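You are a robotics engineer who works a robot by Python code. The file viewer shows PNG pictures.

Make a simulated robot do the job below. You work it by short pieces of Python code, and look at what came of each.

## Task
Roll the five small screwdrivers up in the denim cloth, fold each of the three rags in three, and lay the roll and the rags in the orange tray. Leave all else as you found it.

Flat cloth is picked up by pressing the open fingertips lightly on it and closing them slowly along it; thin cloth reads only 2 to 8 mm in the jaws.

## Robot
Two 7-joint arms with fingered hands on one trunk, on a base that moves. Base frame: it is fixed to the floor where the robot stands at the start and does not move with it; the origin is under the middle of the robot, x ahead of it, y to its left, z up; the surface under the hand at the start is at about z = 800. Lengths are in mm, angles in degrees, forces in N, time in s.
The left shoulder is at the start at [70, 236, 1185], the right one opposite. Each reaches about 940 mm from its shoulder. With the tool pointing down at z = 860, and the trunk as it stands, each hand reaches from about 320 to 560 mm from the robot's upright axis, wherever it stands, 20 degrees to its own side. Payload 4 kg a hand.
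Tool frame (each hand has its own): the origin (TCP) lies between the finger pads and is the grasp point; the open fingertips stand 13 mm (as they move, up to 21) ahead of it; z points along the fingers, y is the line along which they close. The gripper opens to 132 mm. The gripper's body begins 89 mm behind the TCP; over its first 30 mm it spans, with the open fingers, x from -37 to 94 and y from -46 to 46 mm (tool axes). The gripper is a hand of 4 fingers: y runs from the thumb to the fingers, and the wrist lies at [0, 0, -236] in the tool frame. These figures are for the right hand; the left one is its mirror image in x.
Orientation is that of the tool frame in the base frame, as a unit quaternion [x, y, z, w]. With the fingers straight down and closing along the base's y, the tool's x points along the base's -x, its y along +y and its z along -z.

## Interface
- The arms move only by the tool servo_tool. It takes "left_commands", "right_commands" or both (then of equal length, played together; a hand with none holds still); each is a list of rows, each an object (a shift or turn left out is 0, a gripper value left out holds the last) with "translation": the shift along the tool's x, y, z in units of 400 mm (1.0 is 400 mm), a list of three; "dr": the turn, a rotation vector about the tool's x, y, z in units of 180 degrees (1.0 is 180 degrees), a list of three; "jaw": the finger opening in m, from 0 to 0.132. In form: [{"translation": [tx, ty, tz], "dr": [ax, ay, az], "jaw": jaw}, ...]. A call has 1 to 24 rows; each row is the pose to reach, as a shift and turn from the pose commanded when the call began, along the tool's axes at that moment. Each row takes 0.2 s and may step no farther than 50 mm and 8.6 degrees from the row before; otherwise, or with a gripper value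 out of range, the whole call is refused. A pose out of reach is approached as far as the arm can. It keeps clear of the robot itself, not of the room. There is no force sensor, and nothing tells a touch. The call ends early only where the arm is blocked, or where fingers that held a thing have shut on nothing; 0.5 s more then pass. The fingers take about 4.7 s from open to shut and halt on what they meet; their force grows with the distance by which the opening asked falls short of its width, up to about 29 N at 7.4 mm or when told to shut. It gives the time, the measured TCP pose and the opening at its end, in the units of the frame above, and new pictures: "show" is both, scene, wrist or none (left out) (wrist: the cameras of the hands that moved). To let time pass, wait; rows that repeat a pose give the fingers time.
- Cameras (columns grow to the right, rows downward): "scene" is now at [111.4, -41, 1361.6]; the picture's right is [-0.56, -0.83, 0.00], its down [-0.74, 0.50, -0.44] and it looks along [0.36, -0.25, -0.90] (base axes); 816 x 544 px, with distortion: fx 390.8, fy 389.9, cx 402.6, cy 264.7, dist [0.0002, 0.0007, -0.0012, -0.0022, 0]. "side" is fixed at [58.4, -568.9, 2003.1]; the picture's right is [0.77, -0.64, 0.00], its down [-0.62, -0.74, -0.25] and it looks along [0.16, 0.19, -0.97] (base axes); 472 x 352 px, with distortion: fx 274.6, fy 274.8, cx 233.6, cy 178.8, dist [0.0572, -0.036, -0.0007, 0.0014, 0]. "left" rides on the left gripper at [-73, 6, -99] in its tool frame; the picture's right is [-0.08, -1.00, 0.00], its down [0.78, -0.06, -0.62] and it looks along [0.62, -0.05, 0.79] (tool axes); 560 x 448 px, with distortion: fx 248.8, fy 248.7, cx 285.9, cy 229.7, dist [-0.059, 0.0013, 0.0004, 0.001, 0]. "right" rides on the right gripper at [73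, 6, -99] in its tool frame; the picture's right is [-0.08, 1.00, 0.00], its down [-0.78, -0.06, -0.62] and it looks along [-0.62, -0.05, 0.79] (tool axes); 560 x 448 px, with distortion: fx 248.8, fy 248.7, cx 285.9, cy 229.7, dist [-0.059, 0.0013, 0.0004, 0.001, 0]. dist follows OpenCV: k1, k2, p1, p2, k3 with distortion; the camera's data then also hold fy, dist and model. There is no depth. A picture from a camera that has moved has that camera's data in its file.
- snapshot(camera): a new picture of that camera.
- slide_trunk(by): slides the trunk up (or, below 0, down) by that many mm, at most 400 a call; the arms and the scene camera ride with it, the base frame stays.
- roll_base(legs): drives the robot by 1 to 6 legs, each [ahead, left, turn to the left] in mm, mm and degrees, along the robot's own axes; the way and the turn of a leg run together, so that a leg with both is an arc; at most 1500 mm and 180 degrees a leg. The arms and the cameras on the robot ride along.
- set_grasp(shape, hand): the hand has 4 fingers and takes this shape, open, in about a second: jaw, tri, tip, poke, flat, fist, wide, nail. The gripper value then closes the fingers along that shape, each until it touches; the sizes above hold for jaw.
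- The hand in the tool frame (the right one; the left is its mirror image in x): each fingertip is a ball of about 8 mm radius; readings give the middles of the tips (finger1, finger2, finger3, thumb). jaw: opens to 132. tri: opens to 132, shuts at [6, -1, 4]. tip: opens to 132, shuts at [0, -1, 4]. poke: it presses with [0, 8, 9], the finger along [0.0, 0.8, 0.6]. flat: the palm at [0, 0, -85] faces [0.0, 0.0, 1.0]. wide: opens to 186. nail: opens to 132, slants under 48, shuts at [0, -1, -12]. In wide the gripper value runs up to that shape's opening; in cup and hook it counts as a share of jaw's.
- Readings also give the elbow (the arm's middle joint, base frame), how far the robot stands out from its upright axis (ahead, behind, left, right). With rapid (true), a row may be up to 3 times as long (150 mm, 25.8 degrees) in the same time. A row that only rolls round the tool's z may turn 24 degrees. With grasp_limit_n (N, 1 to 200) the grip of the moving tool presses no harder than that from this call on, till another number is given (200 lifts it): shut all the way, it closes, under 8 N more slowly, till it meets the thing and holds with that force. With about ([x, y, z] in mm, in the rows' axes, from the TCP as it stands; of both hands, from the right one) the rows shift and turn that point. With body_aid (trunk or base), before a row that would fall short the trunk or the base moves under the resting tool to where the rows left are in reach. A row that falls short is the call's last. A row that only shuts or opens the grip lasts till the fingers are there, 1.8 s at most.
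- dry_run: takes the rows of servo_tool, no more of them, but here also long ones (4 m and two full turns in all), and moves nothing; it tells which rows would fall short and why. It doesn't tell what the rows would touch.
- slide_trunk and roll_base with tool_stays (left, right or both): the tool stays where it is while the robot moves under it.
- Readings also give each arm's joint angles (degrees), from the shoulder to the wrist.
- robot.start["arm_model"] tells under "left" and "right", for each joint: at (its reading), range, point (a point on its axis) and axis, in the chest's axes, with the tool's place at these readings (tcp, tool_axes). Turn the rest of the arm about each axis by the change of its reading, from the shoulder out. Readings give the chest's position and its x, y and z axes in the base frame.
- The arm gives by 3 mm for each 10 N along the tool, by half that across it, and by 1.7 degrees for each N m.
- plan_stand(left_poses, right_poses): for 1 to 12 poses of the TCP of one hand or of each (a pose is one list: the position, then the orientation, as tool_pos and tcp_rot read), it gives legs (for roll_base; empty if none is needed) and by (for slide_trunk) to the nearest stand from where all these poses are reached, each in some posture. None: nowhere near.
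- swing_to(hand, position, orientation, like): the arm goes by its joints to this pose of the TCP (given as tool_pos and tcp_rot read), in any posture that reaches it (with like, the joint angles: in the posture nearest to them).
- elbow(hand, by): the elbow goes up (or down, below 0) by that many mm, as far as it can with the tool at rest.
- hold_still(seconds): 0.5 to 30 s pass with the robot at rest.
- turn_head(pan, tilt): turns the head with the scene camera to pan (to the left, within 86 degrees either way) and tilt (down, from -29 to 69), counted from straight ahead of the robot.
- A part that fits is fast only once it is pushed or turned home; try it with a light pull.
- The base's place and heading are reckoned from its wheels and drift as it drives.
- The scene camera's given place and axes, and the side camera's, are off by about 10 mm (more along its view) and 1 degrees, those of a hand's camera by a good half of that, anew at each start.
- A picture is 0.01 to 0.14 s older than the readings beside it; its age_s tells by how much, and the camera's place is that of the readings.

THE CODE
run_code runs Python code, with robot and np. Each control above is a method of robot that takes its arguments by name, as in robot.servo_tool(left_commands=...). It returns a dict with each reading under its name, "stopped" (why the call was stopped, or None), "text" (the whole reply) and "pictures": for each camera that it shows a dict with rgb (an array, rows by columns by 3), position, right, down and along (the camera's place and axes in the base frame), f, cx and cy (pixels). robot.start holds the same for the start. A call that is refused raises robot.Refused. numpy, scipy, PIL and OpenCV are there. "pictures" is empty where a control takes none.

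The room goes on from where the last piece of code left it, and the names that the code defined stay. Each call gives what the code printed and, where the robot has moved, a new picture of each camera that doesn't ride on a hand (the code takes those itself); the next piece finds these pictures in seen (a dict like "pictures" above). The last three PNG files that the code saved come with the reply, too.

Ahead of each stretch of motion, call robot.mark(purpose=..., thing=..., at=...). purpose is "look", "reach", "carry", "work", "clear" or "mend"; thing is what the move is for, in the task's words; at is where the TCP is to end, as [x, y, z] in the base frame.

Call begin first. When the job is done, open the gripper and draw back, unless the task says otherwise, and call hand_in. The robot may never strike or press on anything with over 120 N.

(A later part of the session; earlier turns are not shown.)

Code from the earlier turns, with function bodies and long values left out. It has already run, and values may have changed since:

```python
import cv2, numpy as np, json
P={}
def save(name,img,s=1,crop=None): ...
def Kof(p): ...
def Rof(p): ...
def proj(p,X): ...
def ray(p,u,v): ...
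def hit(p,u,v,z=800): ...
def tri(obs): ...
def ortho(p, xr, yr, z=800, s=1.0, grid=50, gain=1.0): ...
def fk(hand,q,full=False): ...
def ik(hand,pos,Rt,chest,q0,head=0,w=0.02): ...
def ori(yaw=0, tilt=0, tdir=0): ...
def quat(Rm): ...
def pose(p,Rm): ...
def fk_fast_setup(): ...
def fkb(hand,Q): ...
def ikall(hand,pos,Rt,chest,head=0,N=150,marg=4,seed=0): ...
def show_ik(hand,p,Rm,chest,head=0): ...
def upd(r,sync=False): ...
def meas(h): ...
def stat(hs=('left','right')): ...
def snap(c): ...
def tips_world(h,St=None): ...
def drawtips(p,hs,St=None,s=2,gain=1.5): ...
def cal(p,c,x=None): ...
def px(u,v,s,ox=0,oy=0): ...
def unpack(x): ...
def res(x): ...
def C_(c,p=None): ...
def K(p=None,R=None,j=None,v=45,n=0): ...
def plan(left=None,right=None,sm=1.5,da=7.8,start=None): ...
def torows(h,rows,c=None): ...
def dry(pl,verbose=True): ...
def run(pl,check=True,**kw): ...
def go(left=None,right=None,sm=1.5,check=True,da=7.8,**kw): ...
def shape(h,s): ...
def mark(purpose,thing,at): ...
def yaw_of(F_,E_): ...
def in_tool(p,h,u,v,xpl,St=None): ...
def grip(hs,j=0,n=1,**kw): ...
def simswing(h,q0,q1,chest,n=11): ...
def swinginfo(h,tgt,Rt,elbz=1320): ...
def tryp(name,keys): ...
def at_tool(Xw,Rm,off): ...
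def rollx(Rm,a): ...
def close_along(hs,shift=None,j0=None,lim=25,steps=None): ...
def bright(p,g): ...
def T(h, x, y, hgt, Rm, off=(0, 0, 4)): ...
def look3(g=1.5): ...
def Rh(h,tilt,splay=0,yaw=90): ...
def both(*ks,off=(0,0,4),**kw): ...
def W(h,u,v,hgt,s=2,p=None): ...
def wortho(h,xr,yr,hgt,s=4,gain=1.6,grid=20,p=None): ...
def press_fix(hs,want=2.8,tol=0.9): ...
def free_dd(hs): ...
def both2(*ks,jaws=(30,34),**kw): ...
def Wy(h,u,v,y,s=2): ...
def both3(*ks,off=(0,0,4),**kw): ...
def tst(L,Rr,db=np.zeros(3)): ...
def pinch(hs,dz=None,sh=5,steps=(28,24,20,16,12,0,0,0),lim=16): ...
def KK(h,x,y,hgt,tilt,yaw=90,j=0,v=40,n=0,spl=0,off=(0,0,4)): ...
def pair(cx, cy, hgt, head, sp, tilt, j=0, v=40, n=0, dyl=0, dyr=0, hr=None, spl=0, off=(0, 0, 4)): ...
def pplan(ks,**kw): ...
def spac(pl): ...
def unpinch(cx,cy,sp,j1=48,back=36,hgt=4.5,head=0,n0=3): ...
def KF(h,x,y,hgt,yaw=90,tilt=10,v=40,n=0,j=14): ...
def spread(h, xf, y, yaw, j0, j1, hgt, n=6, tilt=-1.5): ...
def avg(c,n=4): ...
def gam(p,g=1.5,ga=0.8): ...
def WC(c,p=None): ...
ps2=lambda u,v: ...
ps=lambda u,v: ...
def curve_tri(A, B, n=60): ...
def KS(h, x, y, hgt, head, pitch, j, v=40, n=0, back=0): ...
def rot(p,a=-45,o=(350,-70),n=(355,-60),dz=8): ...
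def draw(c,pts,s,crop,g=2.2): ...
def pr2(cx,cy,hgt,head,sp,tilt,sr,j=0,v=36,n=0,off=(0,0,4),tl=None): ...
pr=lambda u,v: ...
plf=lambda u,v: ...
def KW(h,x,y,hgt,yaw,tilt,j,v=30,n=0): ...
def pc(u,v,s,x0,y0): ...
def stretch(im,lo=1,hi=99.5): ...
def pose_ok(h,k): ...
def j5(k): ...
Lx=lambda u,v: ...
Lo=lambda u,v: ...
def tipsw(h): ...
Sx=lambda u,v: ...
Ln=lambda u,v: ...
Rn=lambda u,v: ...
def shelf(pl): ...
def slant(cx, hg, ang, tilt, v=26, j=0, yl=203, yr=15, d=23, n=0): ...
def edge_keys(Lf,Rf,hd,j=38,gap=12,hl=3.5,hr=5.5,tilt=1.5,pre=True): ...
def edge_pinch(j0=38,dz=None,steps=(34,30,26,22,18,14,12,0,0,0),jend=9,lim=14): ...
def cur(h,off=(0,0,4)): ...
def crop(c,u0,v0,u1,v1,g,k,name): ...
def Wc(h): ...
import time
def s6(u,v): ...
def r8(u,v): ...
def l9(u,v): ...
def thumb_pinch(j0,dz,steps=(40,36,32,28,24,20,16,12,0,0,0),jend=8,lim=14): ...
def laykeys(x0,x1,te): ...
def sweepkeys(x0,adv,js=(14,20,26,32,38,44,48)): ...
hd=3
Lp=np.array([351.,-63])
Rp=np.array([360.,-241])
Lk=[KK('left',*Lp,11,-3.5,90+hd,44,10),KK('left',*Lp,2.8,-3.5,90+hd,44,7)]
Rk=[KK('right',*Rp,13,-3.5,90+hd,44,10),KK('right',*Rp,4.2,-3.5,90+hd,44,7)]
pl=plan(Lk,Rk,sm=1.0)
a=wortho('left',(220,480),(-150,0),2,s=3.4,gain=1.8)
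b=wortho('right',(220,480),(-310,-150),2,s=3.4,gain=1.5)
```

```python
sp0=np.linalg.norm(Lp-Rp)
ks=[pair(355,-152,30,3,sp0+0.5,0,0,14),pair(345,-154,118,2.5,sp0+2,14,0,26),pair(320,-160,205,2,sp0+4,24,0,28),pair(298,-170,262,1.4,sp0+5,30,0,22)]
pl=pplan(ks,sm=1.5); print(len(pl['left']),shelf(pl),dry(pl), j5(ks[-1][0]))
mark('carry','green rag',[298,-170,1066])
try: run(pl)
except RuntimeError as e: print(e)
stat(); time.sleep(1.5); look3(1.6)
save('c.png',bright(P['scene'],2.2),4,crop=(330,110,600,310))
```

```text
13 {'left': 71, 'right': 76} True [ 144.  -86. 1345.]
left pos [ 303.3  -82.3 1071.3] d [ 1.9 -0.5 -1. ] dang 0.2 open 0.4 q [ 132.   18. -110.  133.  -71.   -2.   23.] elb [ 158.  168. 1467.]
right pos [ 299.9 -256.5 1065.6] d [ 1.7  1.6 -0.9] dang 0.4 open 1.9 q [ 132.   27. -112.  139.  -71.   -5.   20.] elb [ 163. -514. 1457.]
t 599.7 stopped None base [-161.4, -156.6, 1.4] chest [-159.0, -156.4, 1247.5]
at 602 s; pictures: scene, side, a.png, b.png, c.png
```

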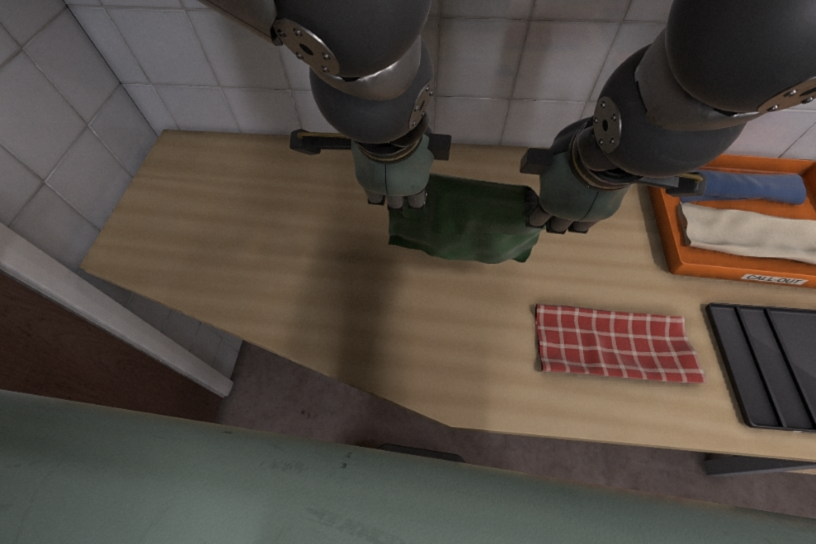

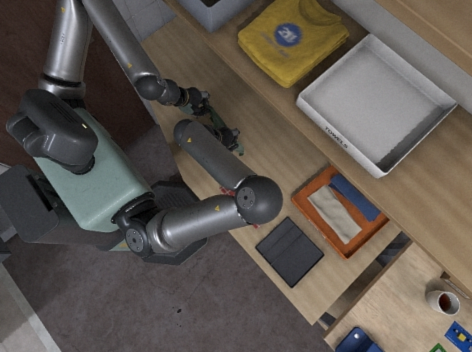

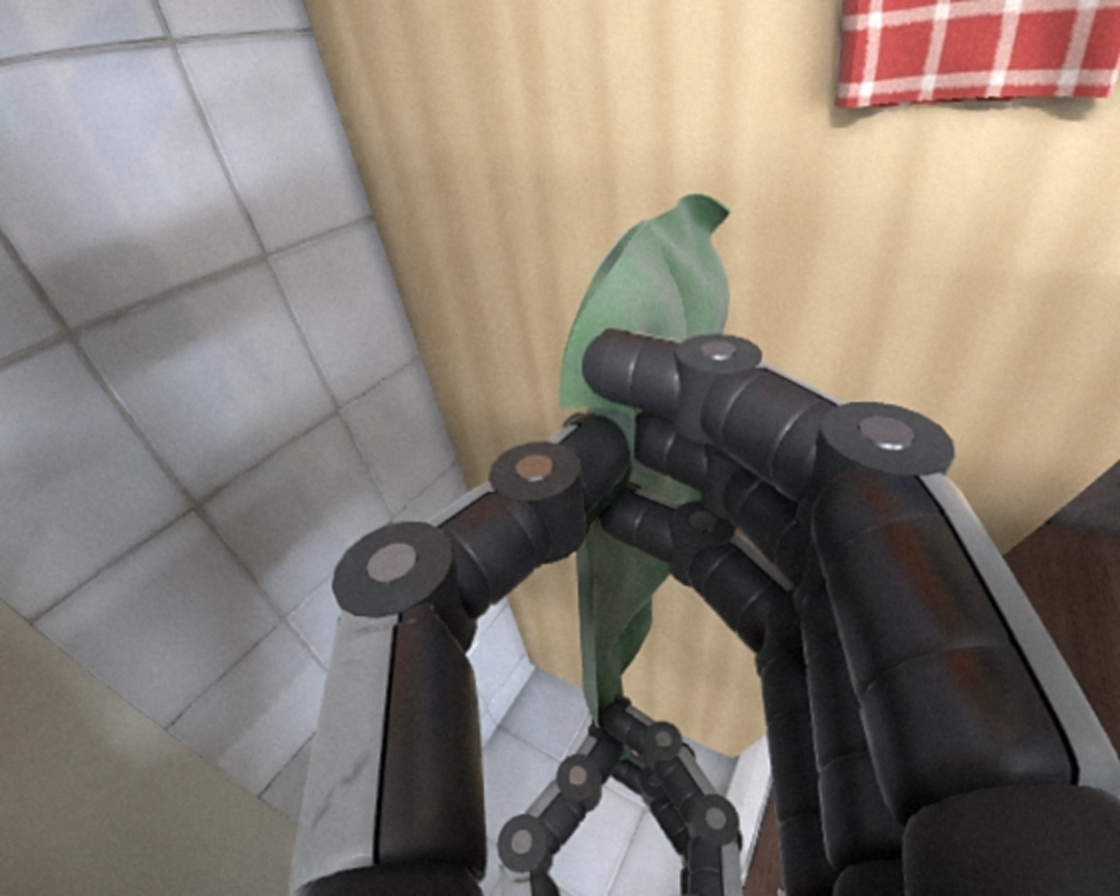

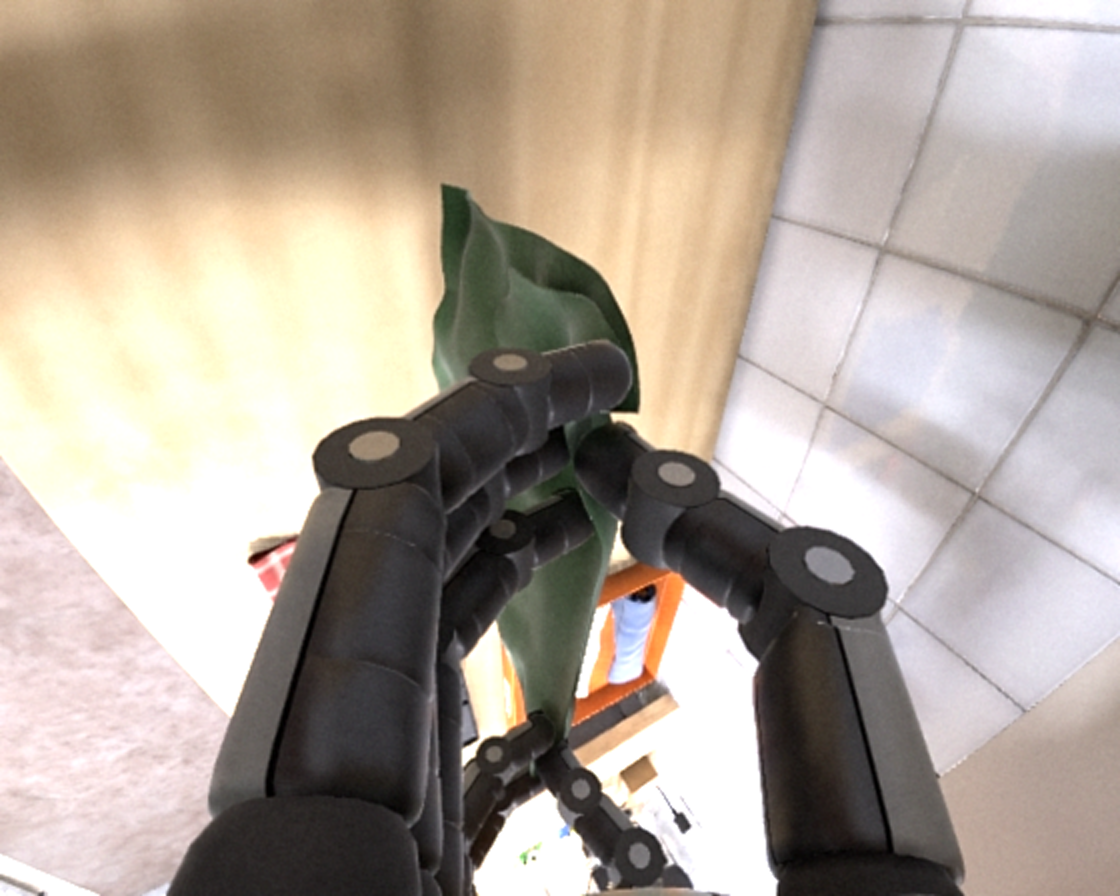

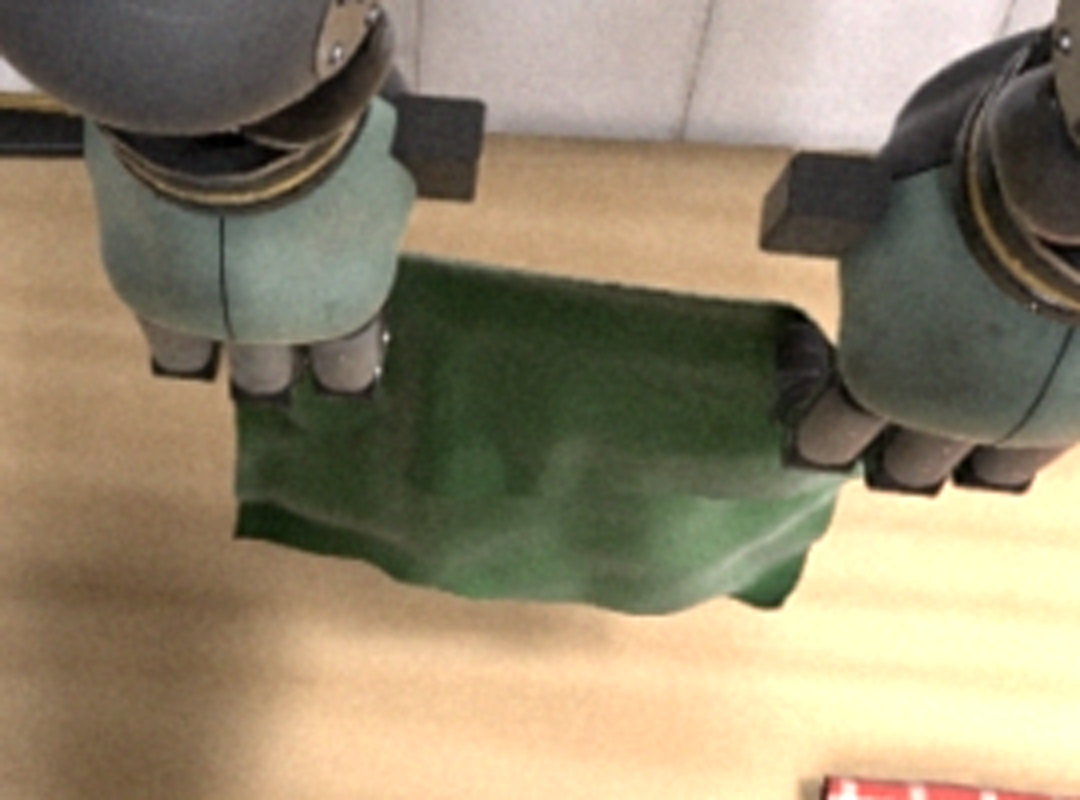

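```python
sc=C_('scene')
print(tri([(sc,389.3,244.5),(Wc('left'),221.5,92)]),tri([(sc,525,261.8),(Wc('right'),364.5,106)]),tri([(sc,330+800/4,110+580/4),(Wc('right'),347,97)]))
print(tipsw('left').mean(0).round(),tipsw('right').mean(0).round())
for z in (860,875,890): print(hit(sc,330+640/4,110+614/4,z).round(),hit(sc,330+480/4,110+598/4,z).round())
mark('carry','green rag',[358,-672,1066])
r=robot.roll_base(legs=[[46,-500,0]]); upd(r,sync=True); print(r['stopped'])
stat(); time.sleep(1); look3(1.3)
a=wortho('right',(370,700),(-900,-540),10,s=3,gain=1.4); save('c.png',a)
print(cur('left').round(1),cur('right').round(1))
```

```text
(array([321.2, -49.3, 886.1]), array([3.3, 3.3])) (array([ 323.7, -274.4,  885.5]), array([1.4, 1.4])) (array([ 342. , -282.2,  882.1]), array([0.3, 0.3]))
[ 294.  -79. 1064.] [ 298. -260. 1064.]
[ 330. -222.  860.] [ 327. -154.  860.]
[ 320. -220.  875.] [ 317. -154.  875.]
[ 310. -218.  890.] [ 308. -154.  890.]
None
left pos [ 364.5 -582.2 1070.6] d [0. 0. 0.] dang 0.0 open 0.4 q [ 132.   18. -110.  134.  -71.   -3.   23.] elb [ 215. -337. 1466.]
right pos [ 365.  -757.1 1065.8] d [0. 0. 0.] dang 0.0 open 1.9 q [ 132.   27. -112.  139.  -71.   -5.   20.] elb [  233. -1019.  1456.]
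t 604.8 stopped None base [-99.5, -666.2, 2.5] chest [-96.5, -665.4, 1247.7]
[ 358.8 -578.8  260.3] [ 367.  -760.5  261.3]
at 605 s; pictures: scene, side, a.png, b.png, c.png
```

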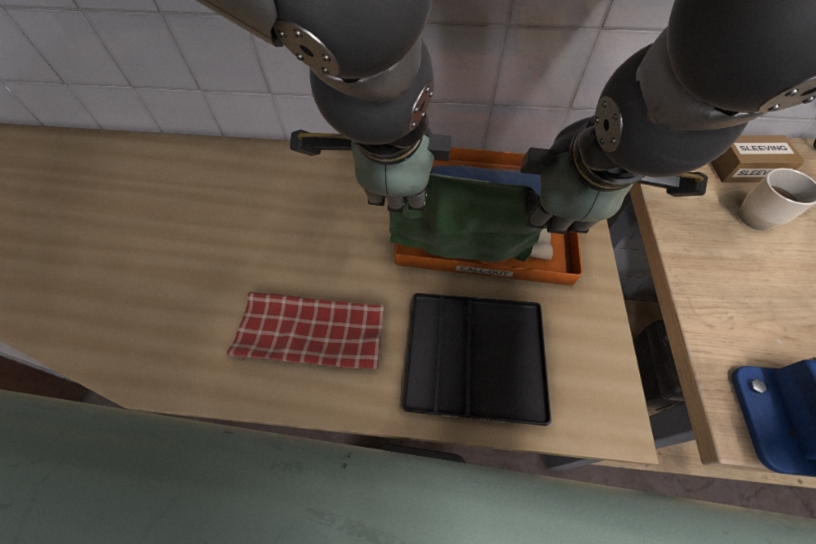

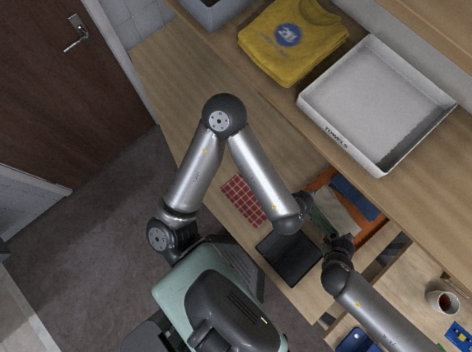

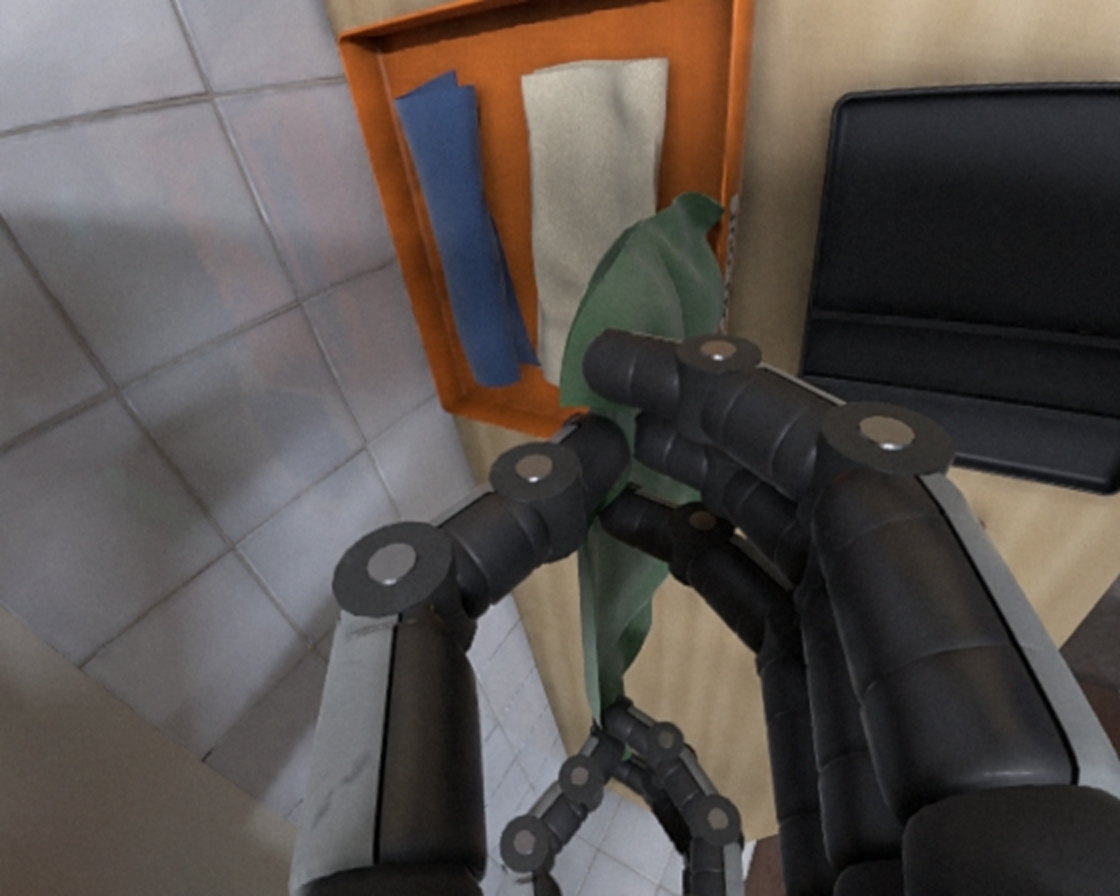

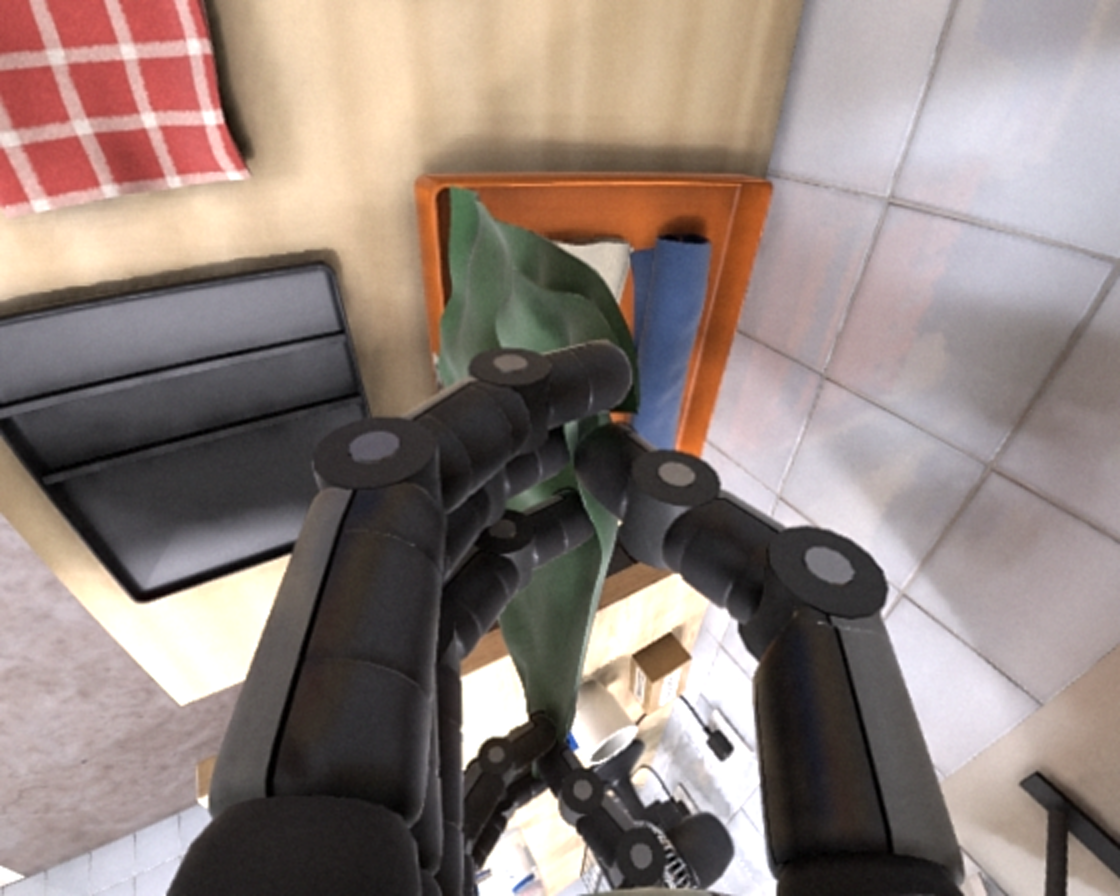

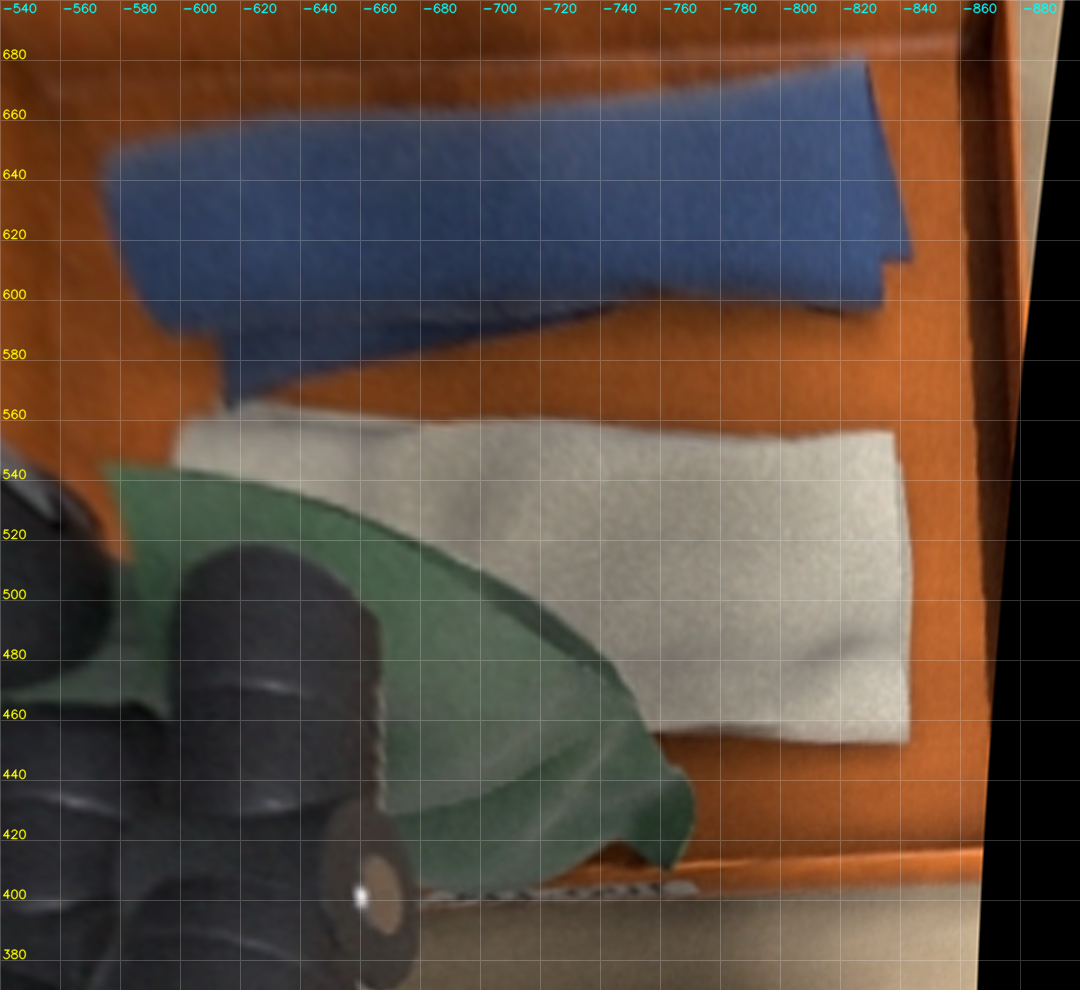

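```python
sp=182; yc=-719; hd=1.5
ks=[pair(396,-705,243,2,sp,36,0,20),pair(419,yc,213,hd,sp,38,0,14),pair(444,yc,194,hd,sp,37,0,12),pair(481,yc,172,hd,sp,33,0,16),pair(523,yc+1,141,hd,sp,29,0,18),pair(558,yc+2,114,hd,sp,25,0,18),pair(574,yc+2,104,hd,sp,23,0,12)]
pl=pplan(ks,sm=1.5); print(len(pl['left']),shelf(pl),dry(pl))
mark('carry','green rag: lay its first third on the beige rag',[574,yc+2,908])
try: run(pl)
except RuntimeError as e: print(e)
stat(); look3(1.4)
a=wortho('left',(400,640),(-720,-560),15,s=3.4,gain=1.4); b=wortho('right',(400,640),(-880,-720),15,s=3.4,gain=1.5)
save('c.png',np.hstack([a,b]))
```

```text
20 {'left': 48, 'right': 54} True
left pos [ 577.8 -633.5  913.9] d [ 0.1 -4.1 -0.6] dang 0.4 open 0.0 q [ 106.    2. -125.   77.  -54.    0.  -14.] elb [ 300. -428. 1324.]
right pos [ 574.4 -806.4  907.8] d [-0.4 -1.9 -0.9] dang 0.2 open 1.5 q [ 106.   26. -125.   92.  -53.   -7.  -24.] elb [  300. -1016.  1322.]
t 609.5 stopped None base [-99.3, -666.6, 2.5] chest [-94.2, -668.2, 1246.8]
at 609 s; pictures: scene, side, a.png, b.png, c.png
```

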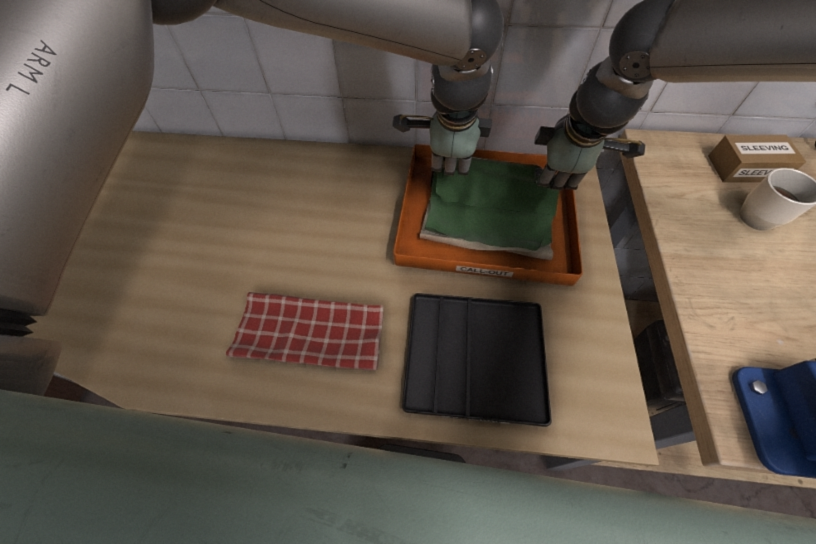

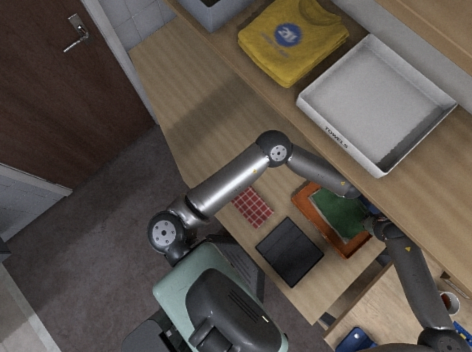

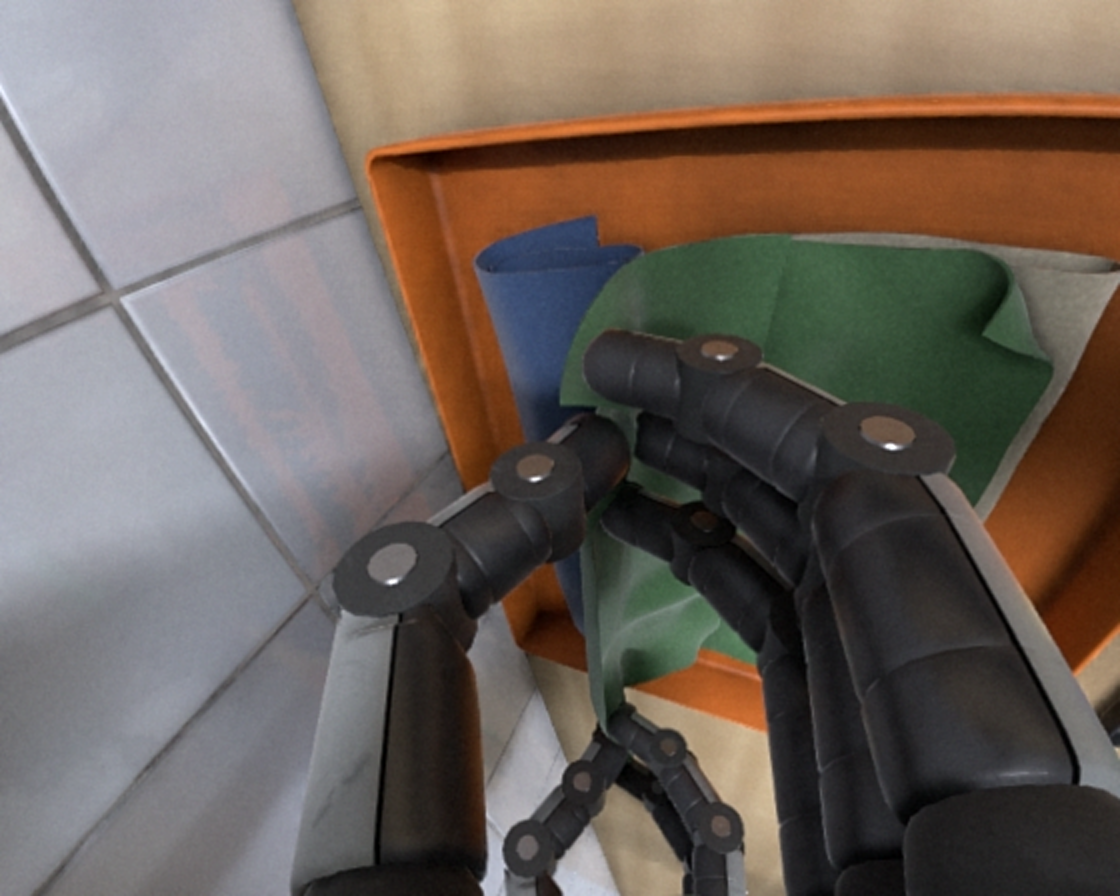

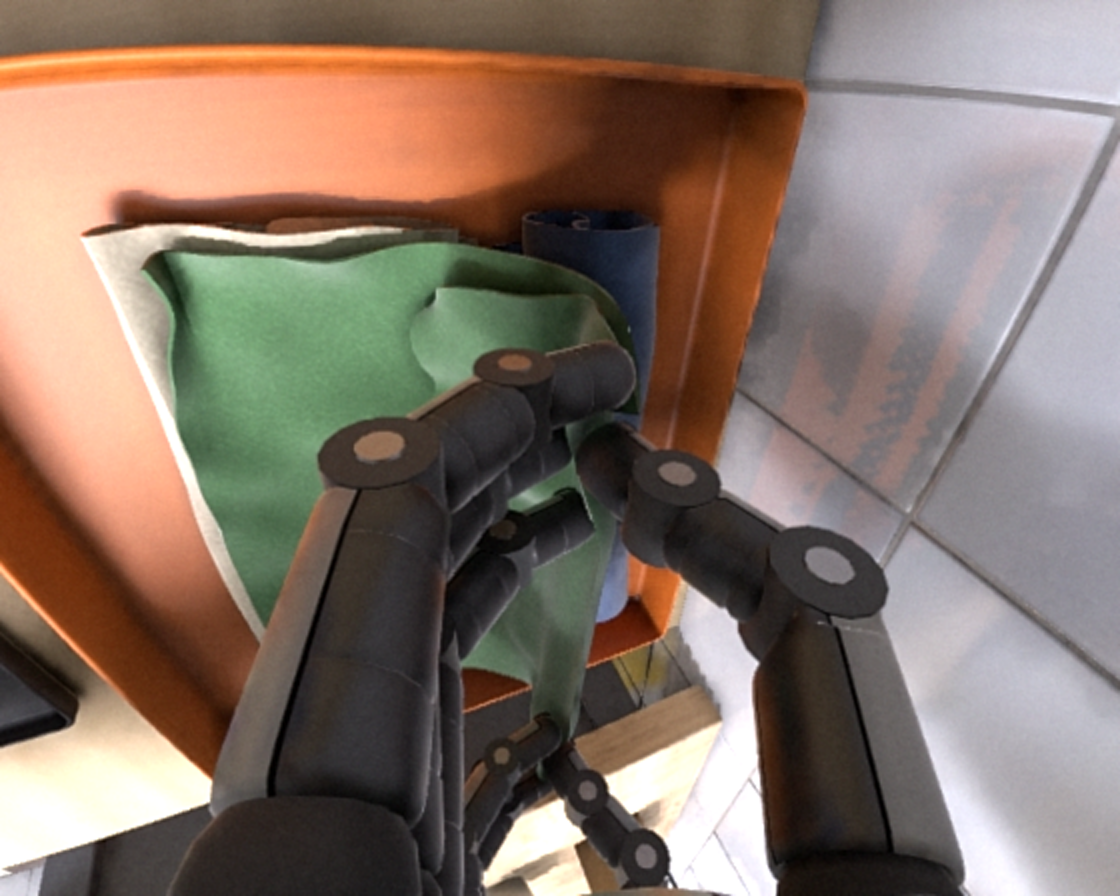

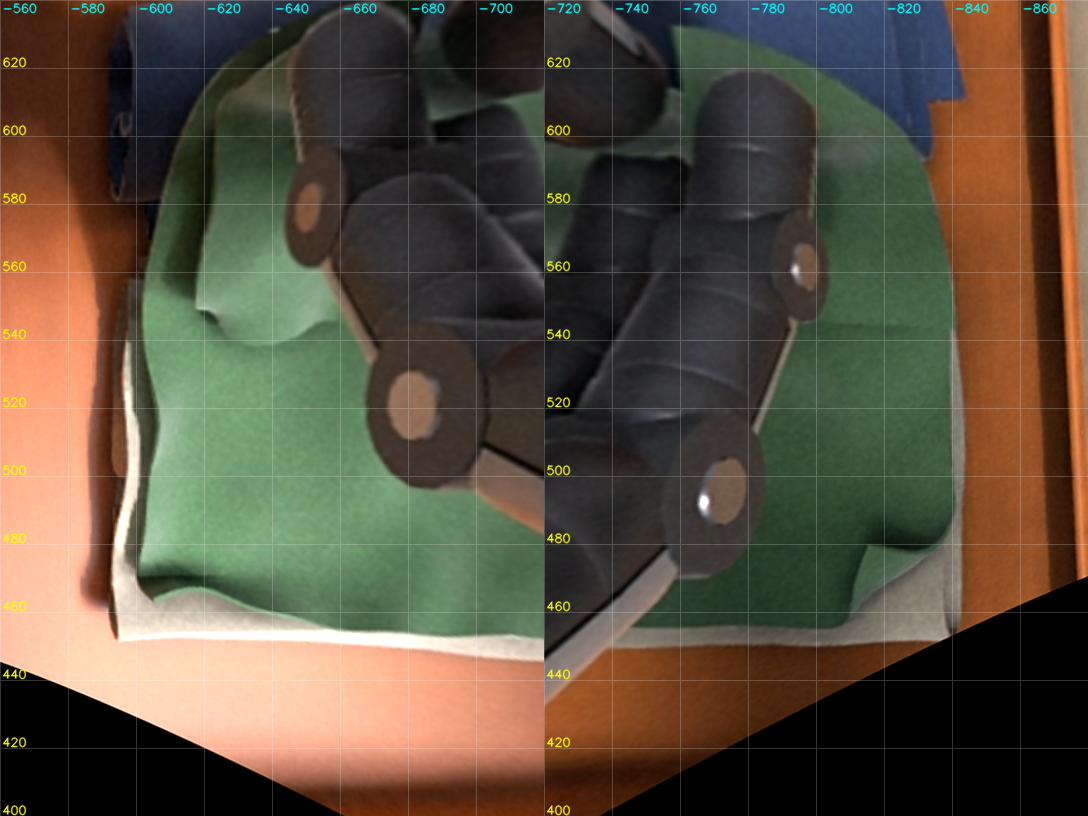

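```python
ks=[pair(560,yc+2,113,hd,sp,23,0,14),pair(530,yc+2,110,hd,sp,23,0,16),pair(498,yc+1,90,hd,sp,23,0,18),pair(476,yc+1,62,hd,sp,22,0,16),pair(467,yc+1,43,hd,sp,22,0,12),pair(465,yc+1,35,hd,sp,22,0,8)]
pl=pplan(ks,sm=1.3); print(len(pl['left']),shelf(pl),dry(pl))
mark('work','green rag: fold over onto the first third',[465,yc+1,839])
try: run(pl)
except RuntimeError as e: print(e)
stat(); look3(1.4)
a=wortho('left',(400,640),(-720,-560),22,s=3.4,gain=1.4); b=wortho('right',(400,640),(-880,-720),22,s=3.4,gain=1.5)
save('c.png',np.hstack([a,b]))
```

```text
12 {'left': 78, 'right': 84} True
left pos [ 468.5 -633.4  845.2] d [-0.3 -3.  -0.3] dang 0.4 open 0.0 q [ 102.    5. -126.   97.  -53.  -14.   -0.] elb [ 304. -411. 1305.]
right pos [ 465.6 -807.   838.7] d [-0.3 -1.5 -1. ] dang 0.2 open 1.5 q [  99.   32. -124.  109.  -54.  -23.  -16.] elb [  294. -1048.  1280.]
t 612.2 stopped None base [-99.3, -666.6, 2.5] chest [-94.9, -668.0, 1248.1]
at 612 s; pictures: scene, side, a.png, b.png, c.png
```

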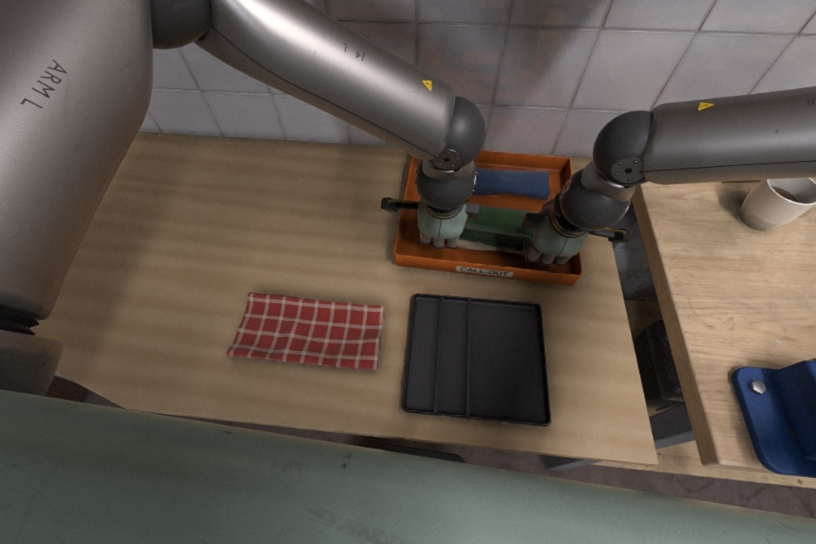

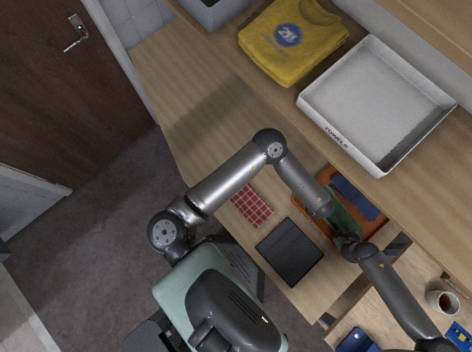

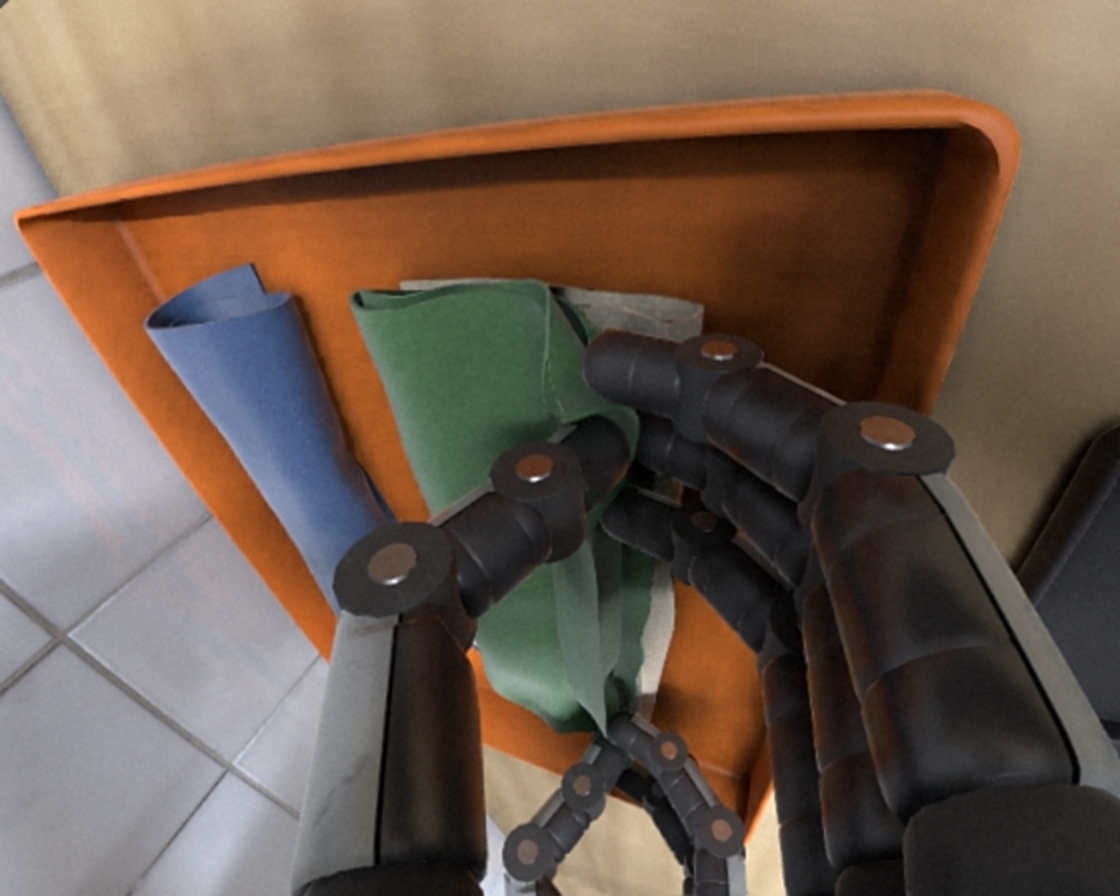

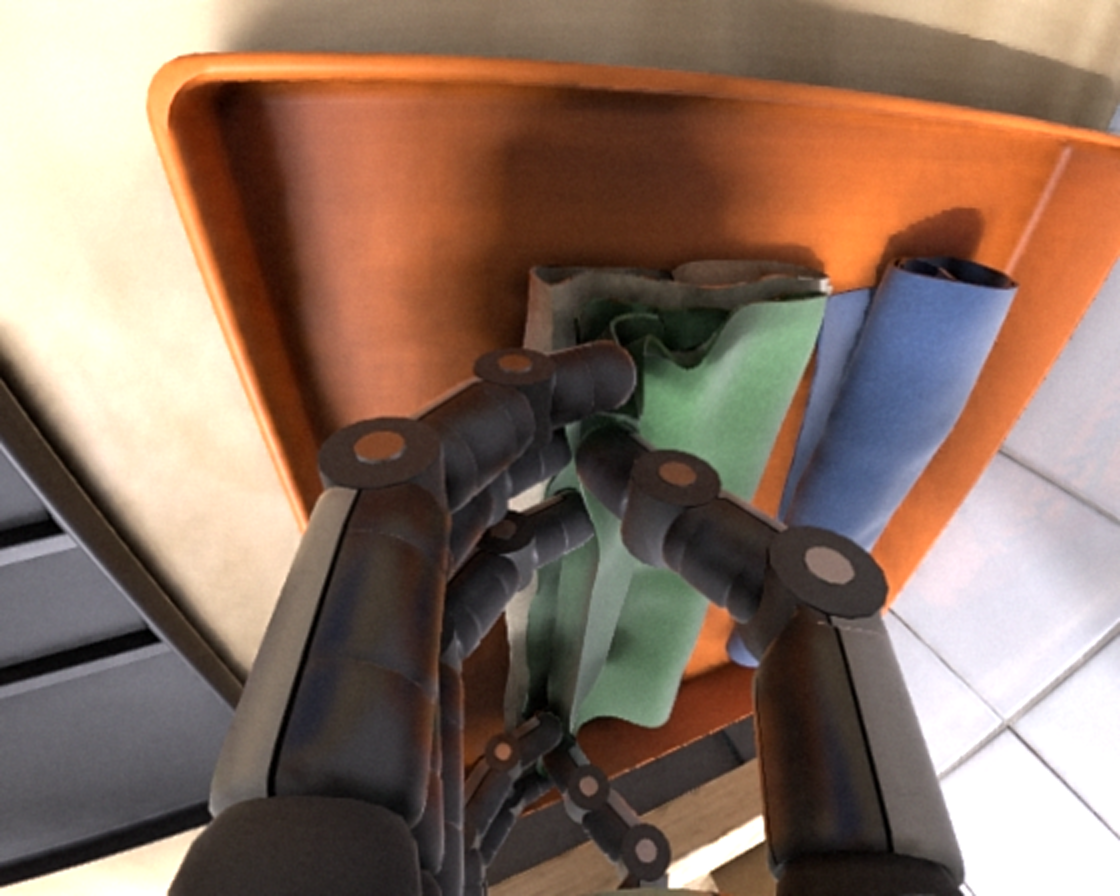

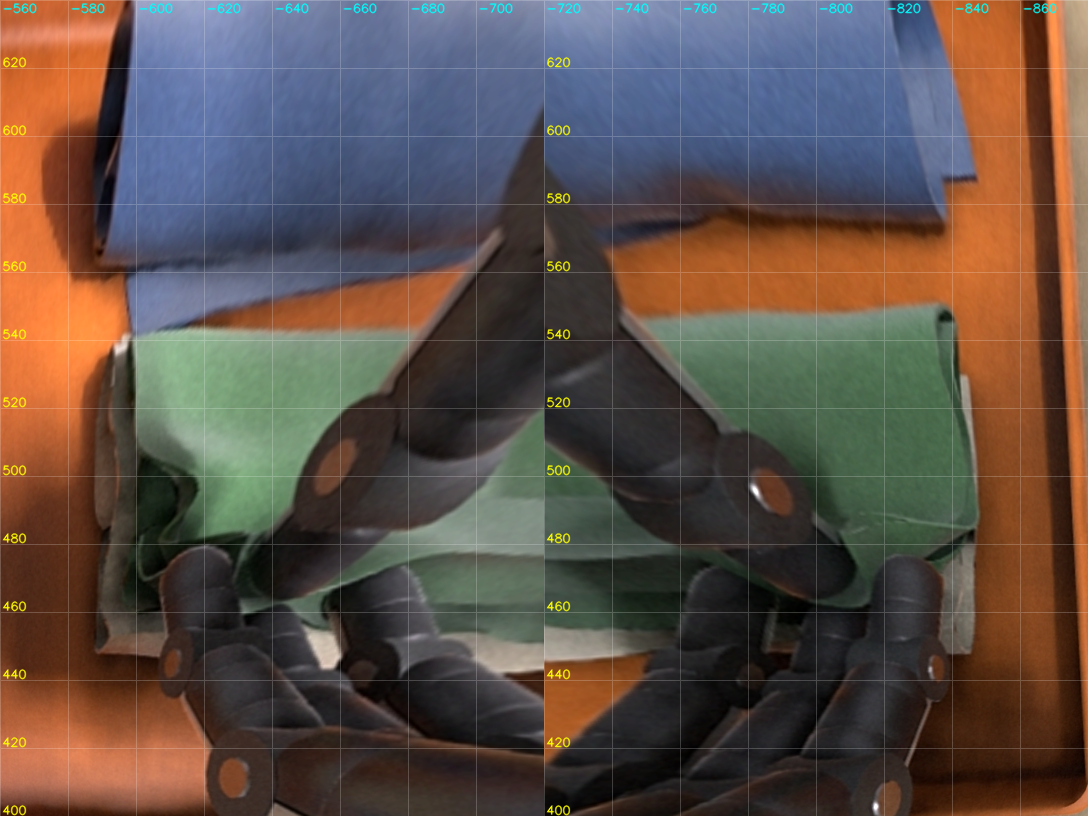

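```python
TO=(0,-17,4)
ks=[pair(464,yc+1,35,hd,sp,20,18,10,3),
    pair(475,yc+1,32,hd,sp,4,18,10,0,hr=33.5,off=TO),
    pair(463,yc+1,28,hd,sp,-10,18,8,0,hr=29.5,off=TO),
    pair(463,yc+1,28,hd,sp,-10,18,8,0.6,hr=29.5,off=TO),
    pair(462,yc+1,58,hd,sp,-6,18,14,0,off=TO),
    pair(455,yc+10,85,hd,172,6,38,20)]
pl=pplan(ks,sm=1.0); print(len(pl['left']),shelf(pl),dry(pl))
mark('clear','green rag',[455,yc+10,889])
try: run(pl)
except RuntimeError as e: print(e)
stat(); look3(1.4)
a=wortho('left',(400,640),(-720,-560),22,s=3.4,gain=1.4); b=wortho('right',(400,640),(-880,-720),22,s=3.4,gain=1.5)
save('c.png',np.hstack([a,b]))
```

```text
12 {'left': 81, 'right': 87} True
left pos [ 459.6 -627.4  896.3] d [-0.4 -1.1  0.5] dang 0.3 open 36.9 q [ 107.    6. -122.   89.  -59.   11.   -8.] elb [ 297. -403. 1333.]
right pos [ 456.1 -791.9  890. ] d [-0.7 -0.4  0. ] dang 0.2 open 36.9 q [ 105.   28. -119.  101.  -64.    3.  -17.] elb [  299. -1023.  1314.]
t 615.9 stopped None base [-99.3, -666.6, 2.5] chest [-94.7, -667.8, 1247.2]
at 616 s; pictures: scene, side, a.png, b.png, c.png
```

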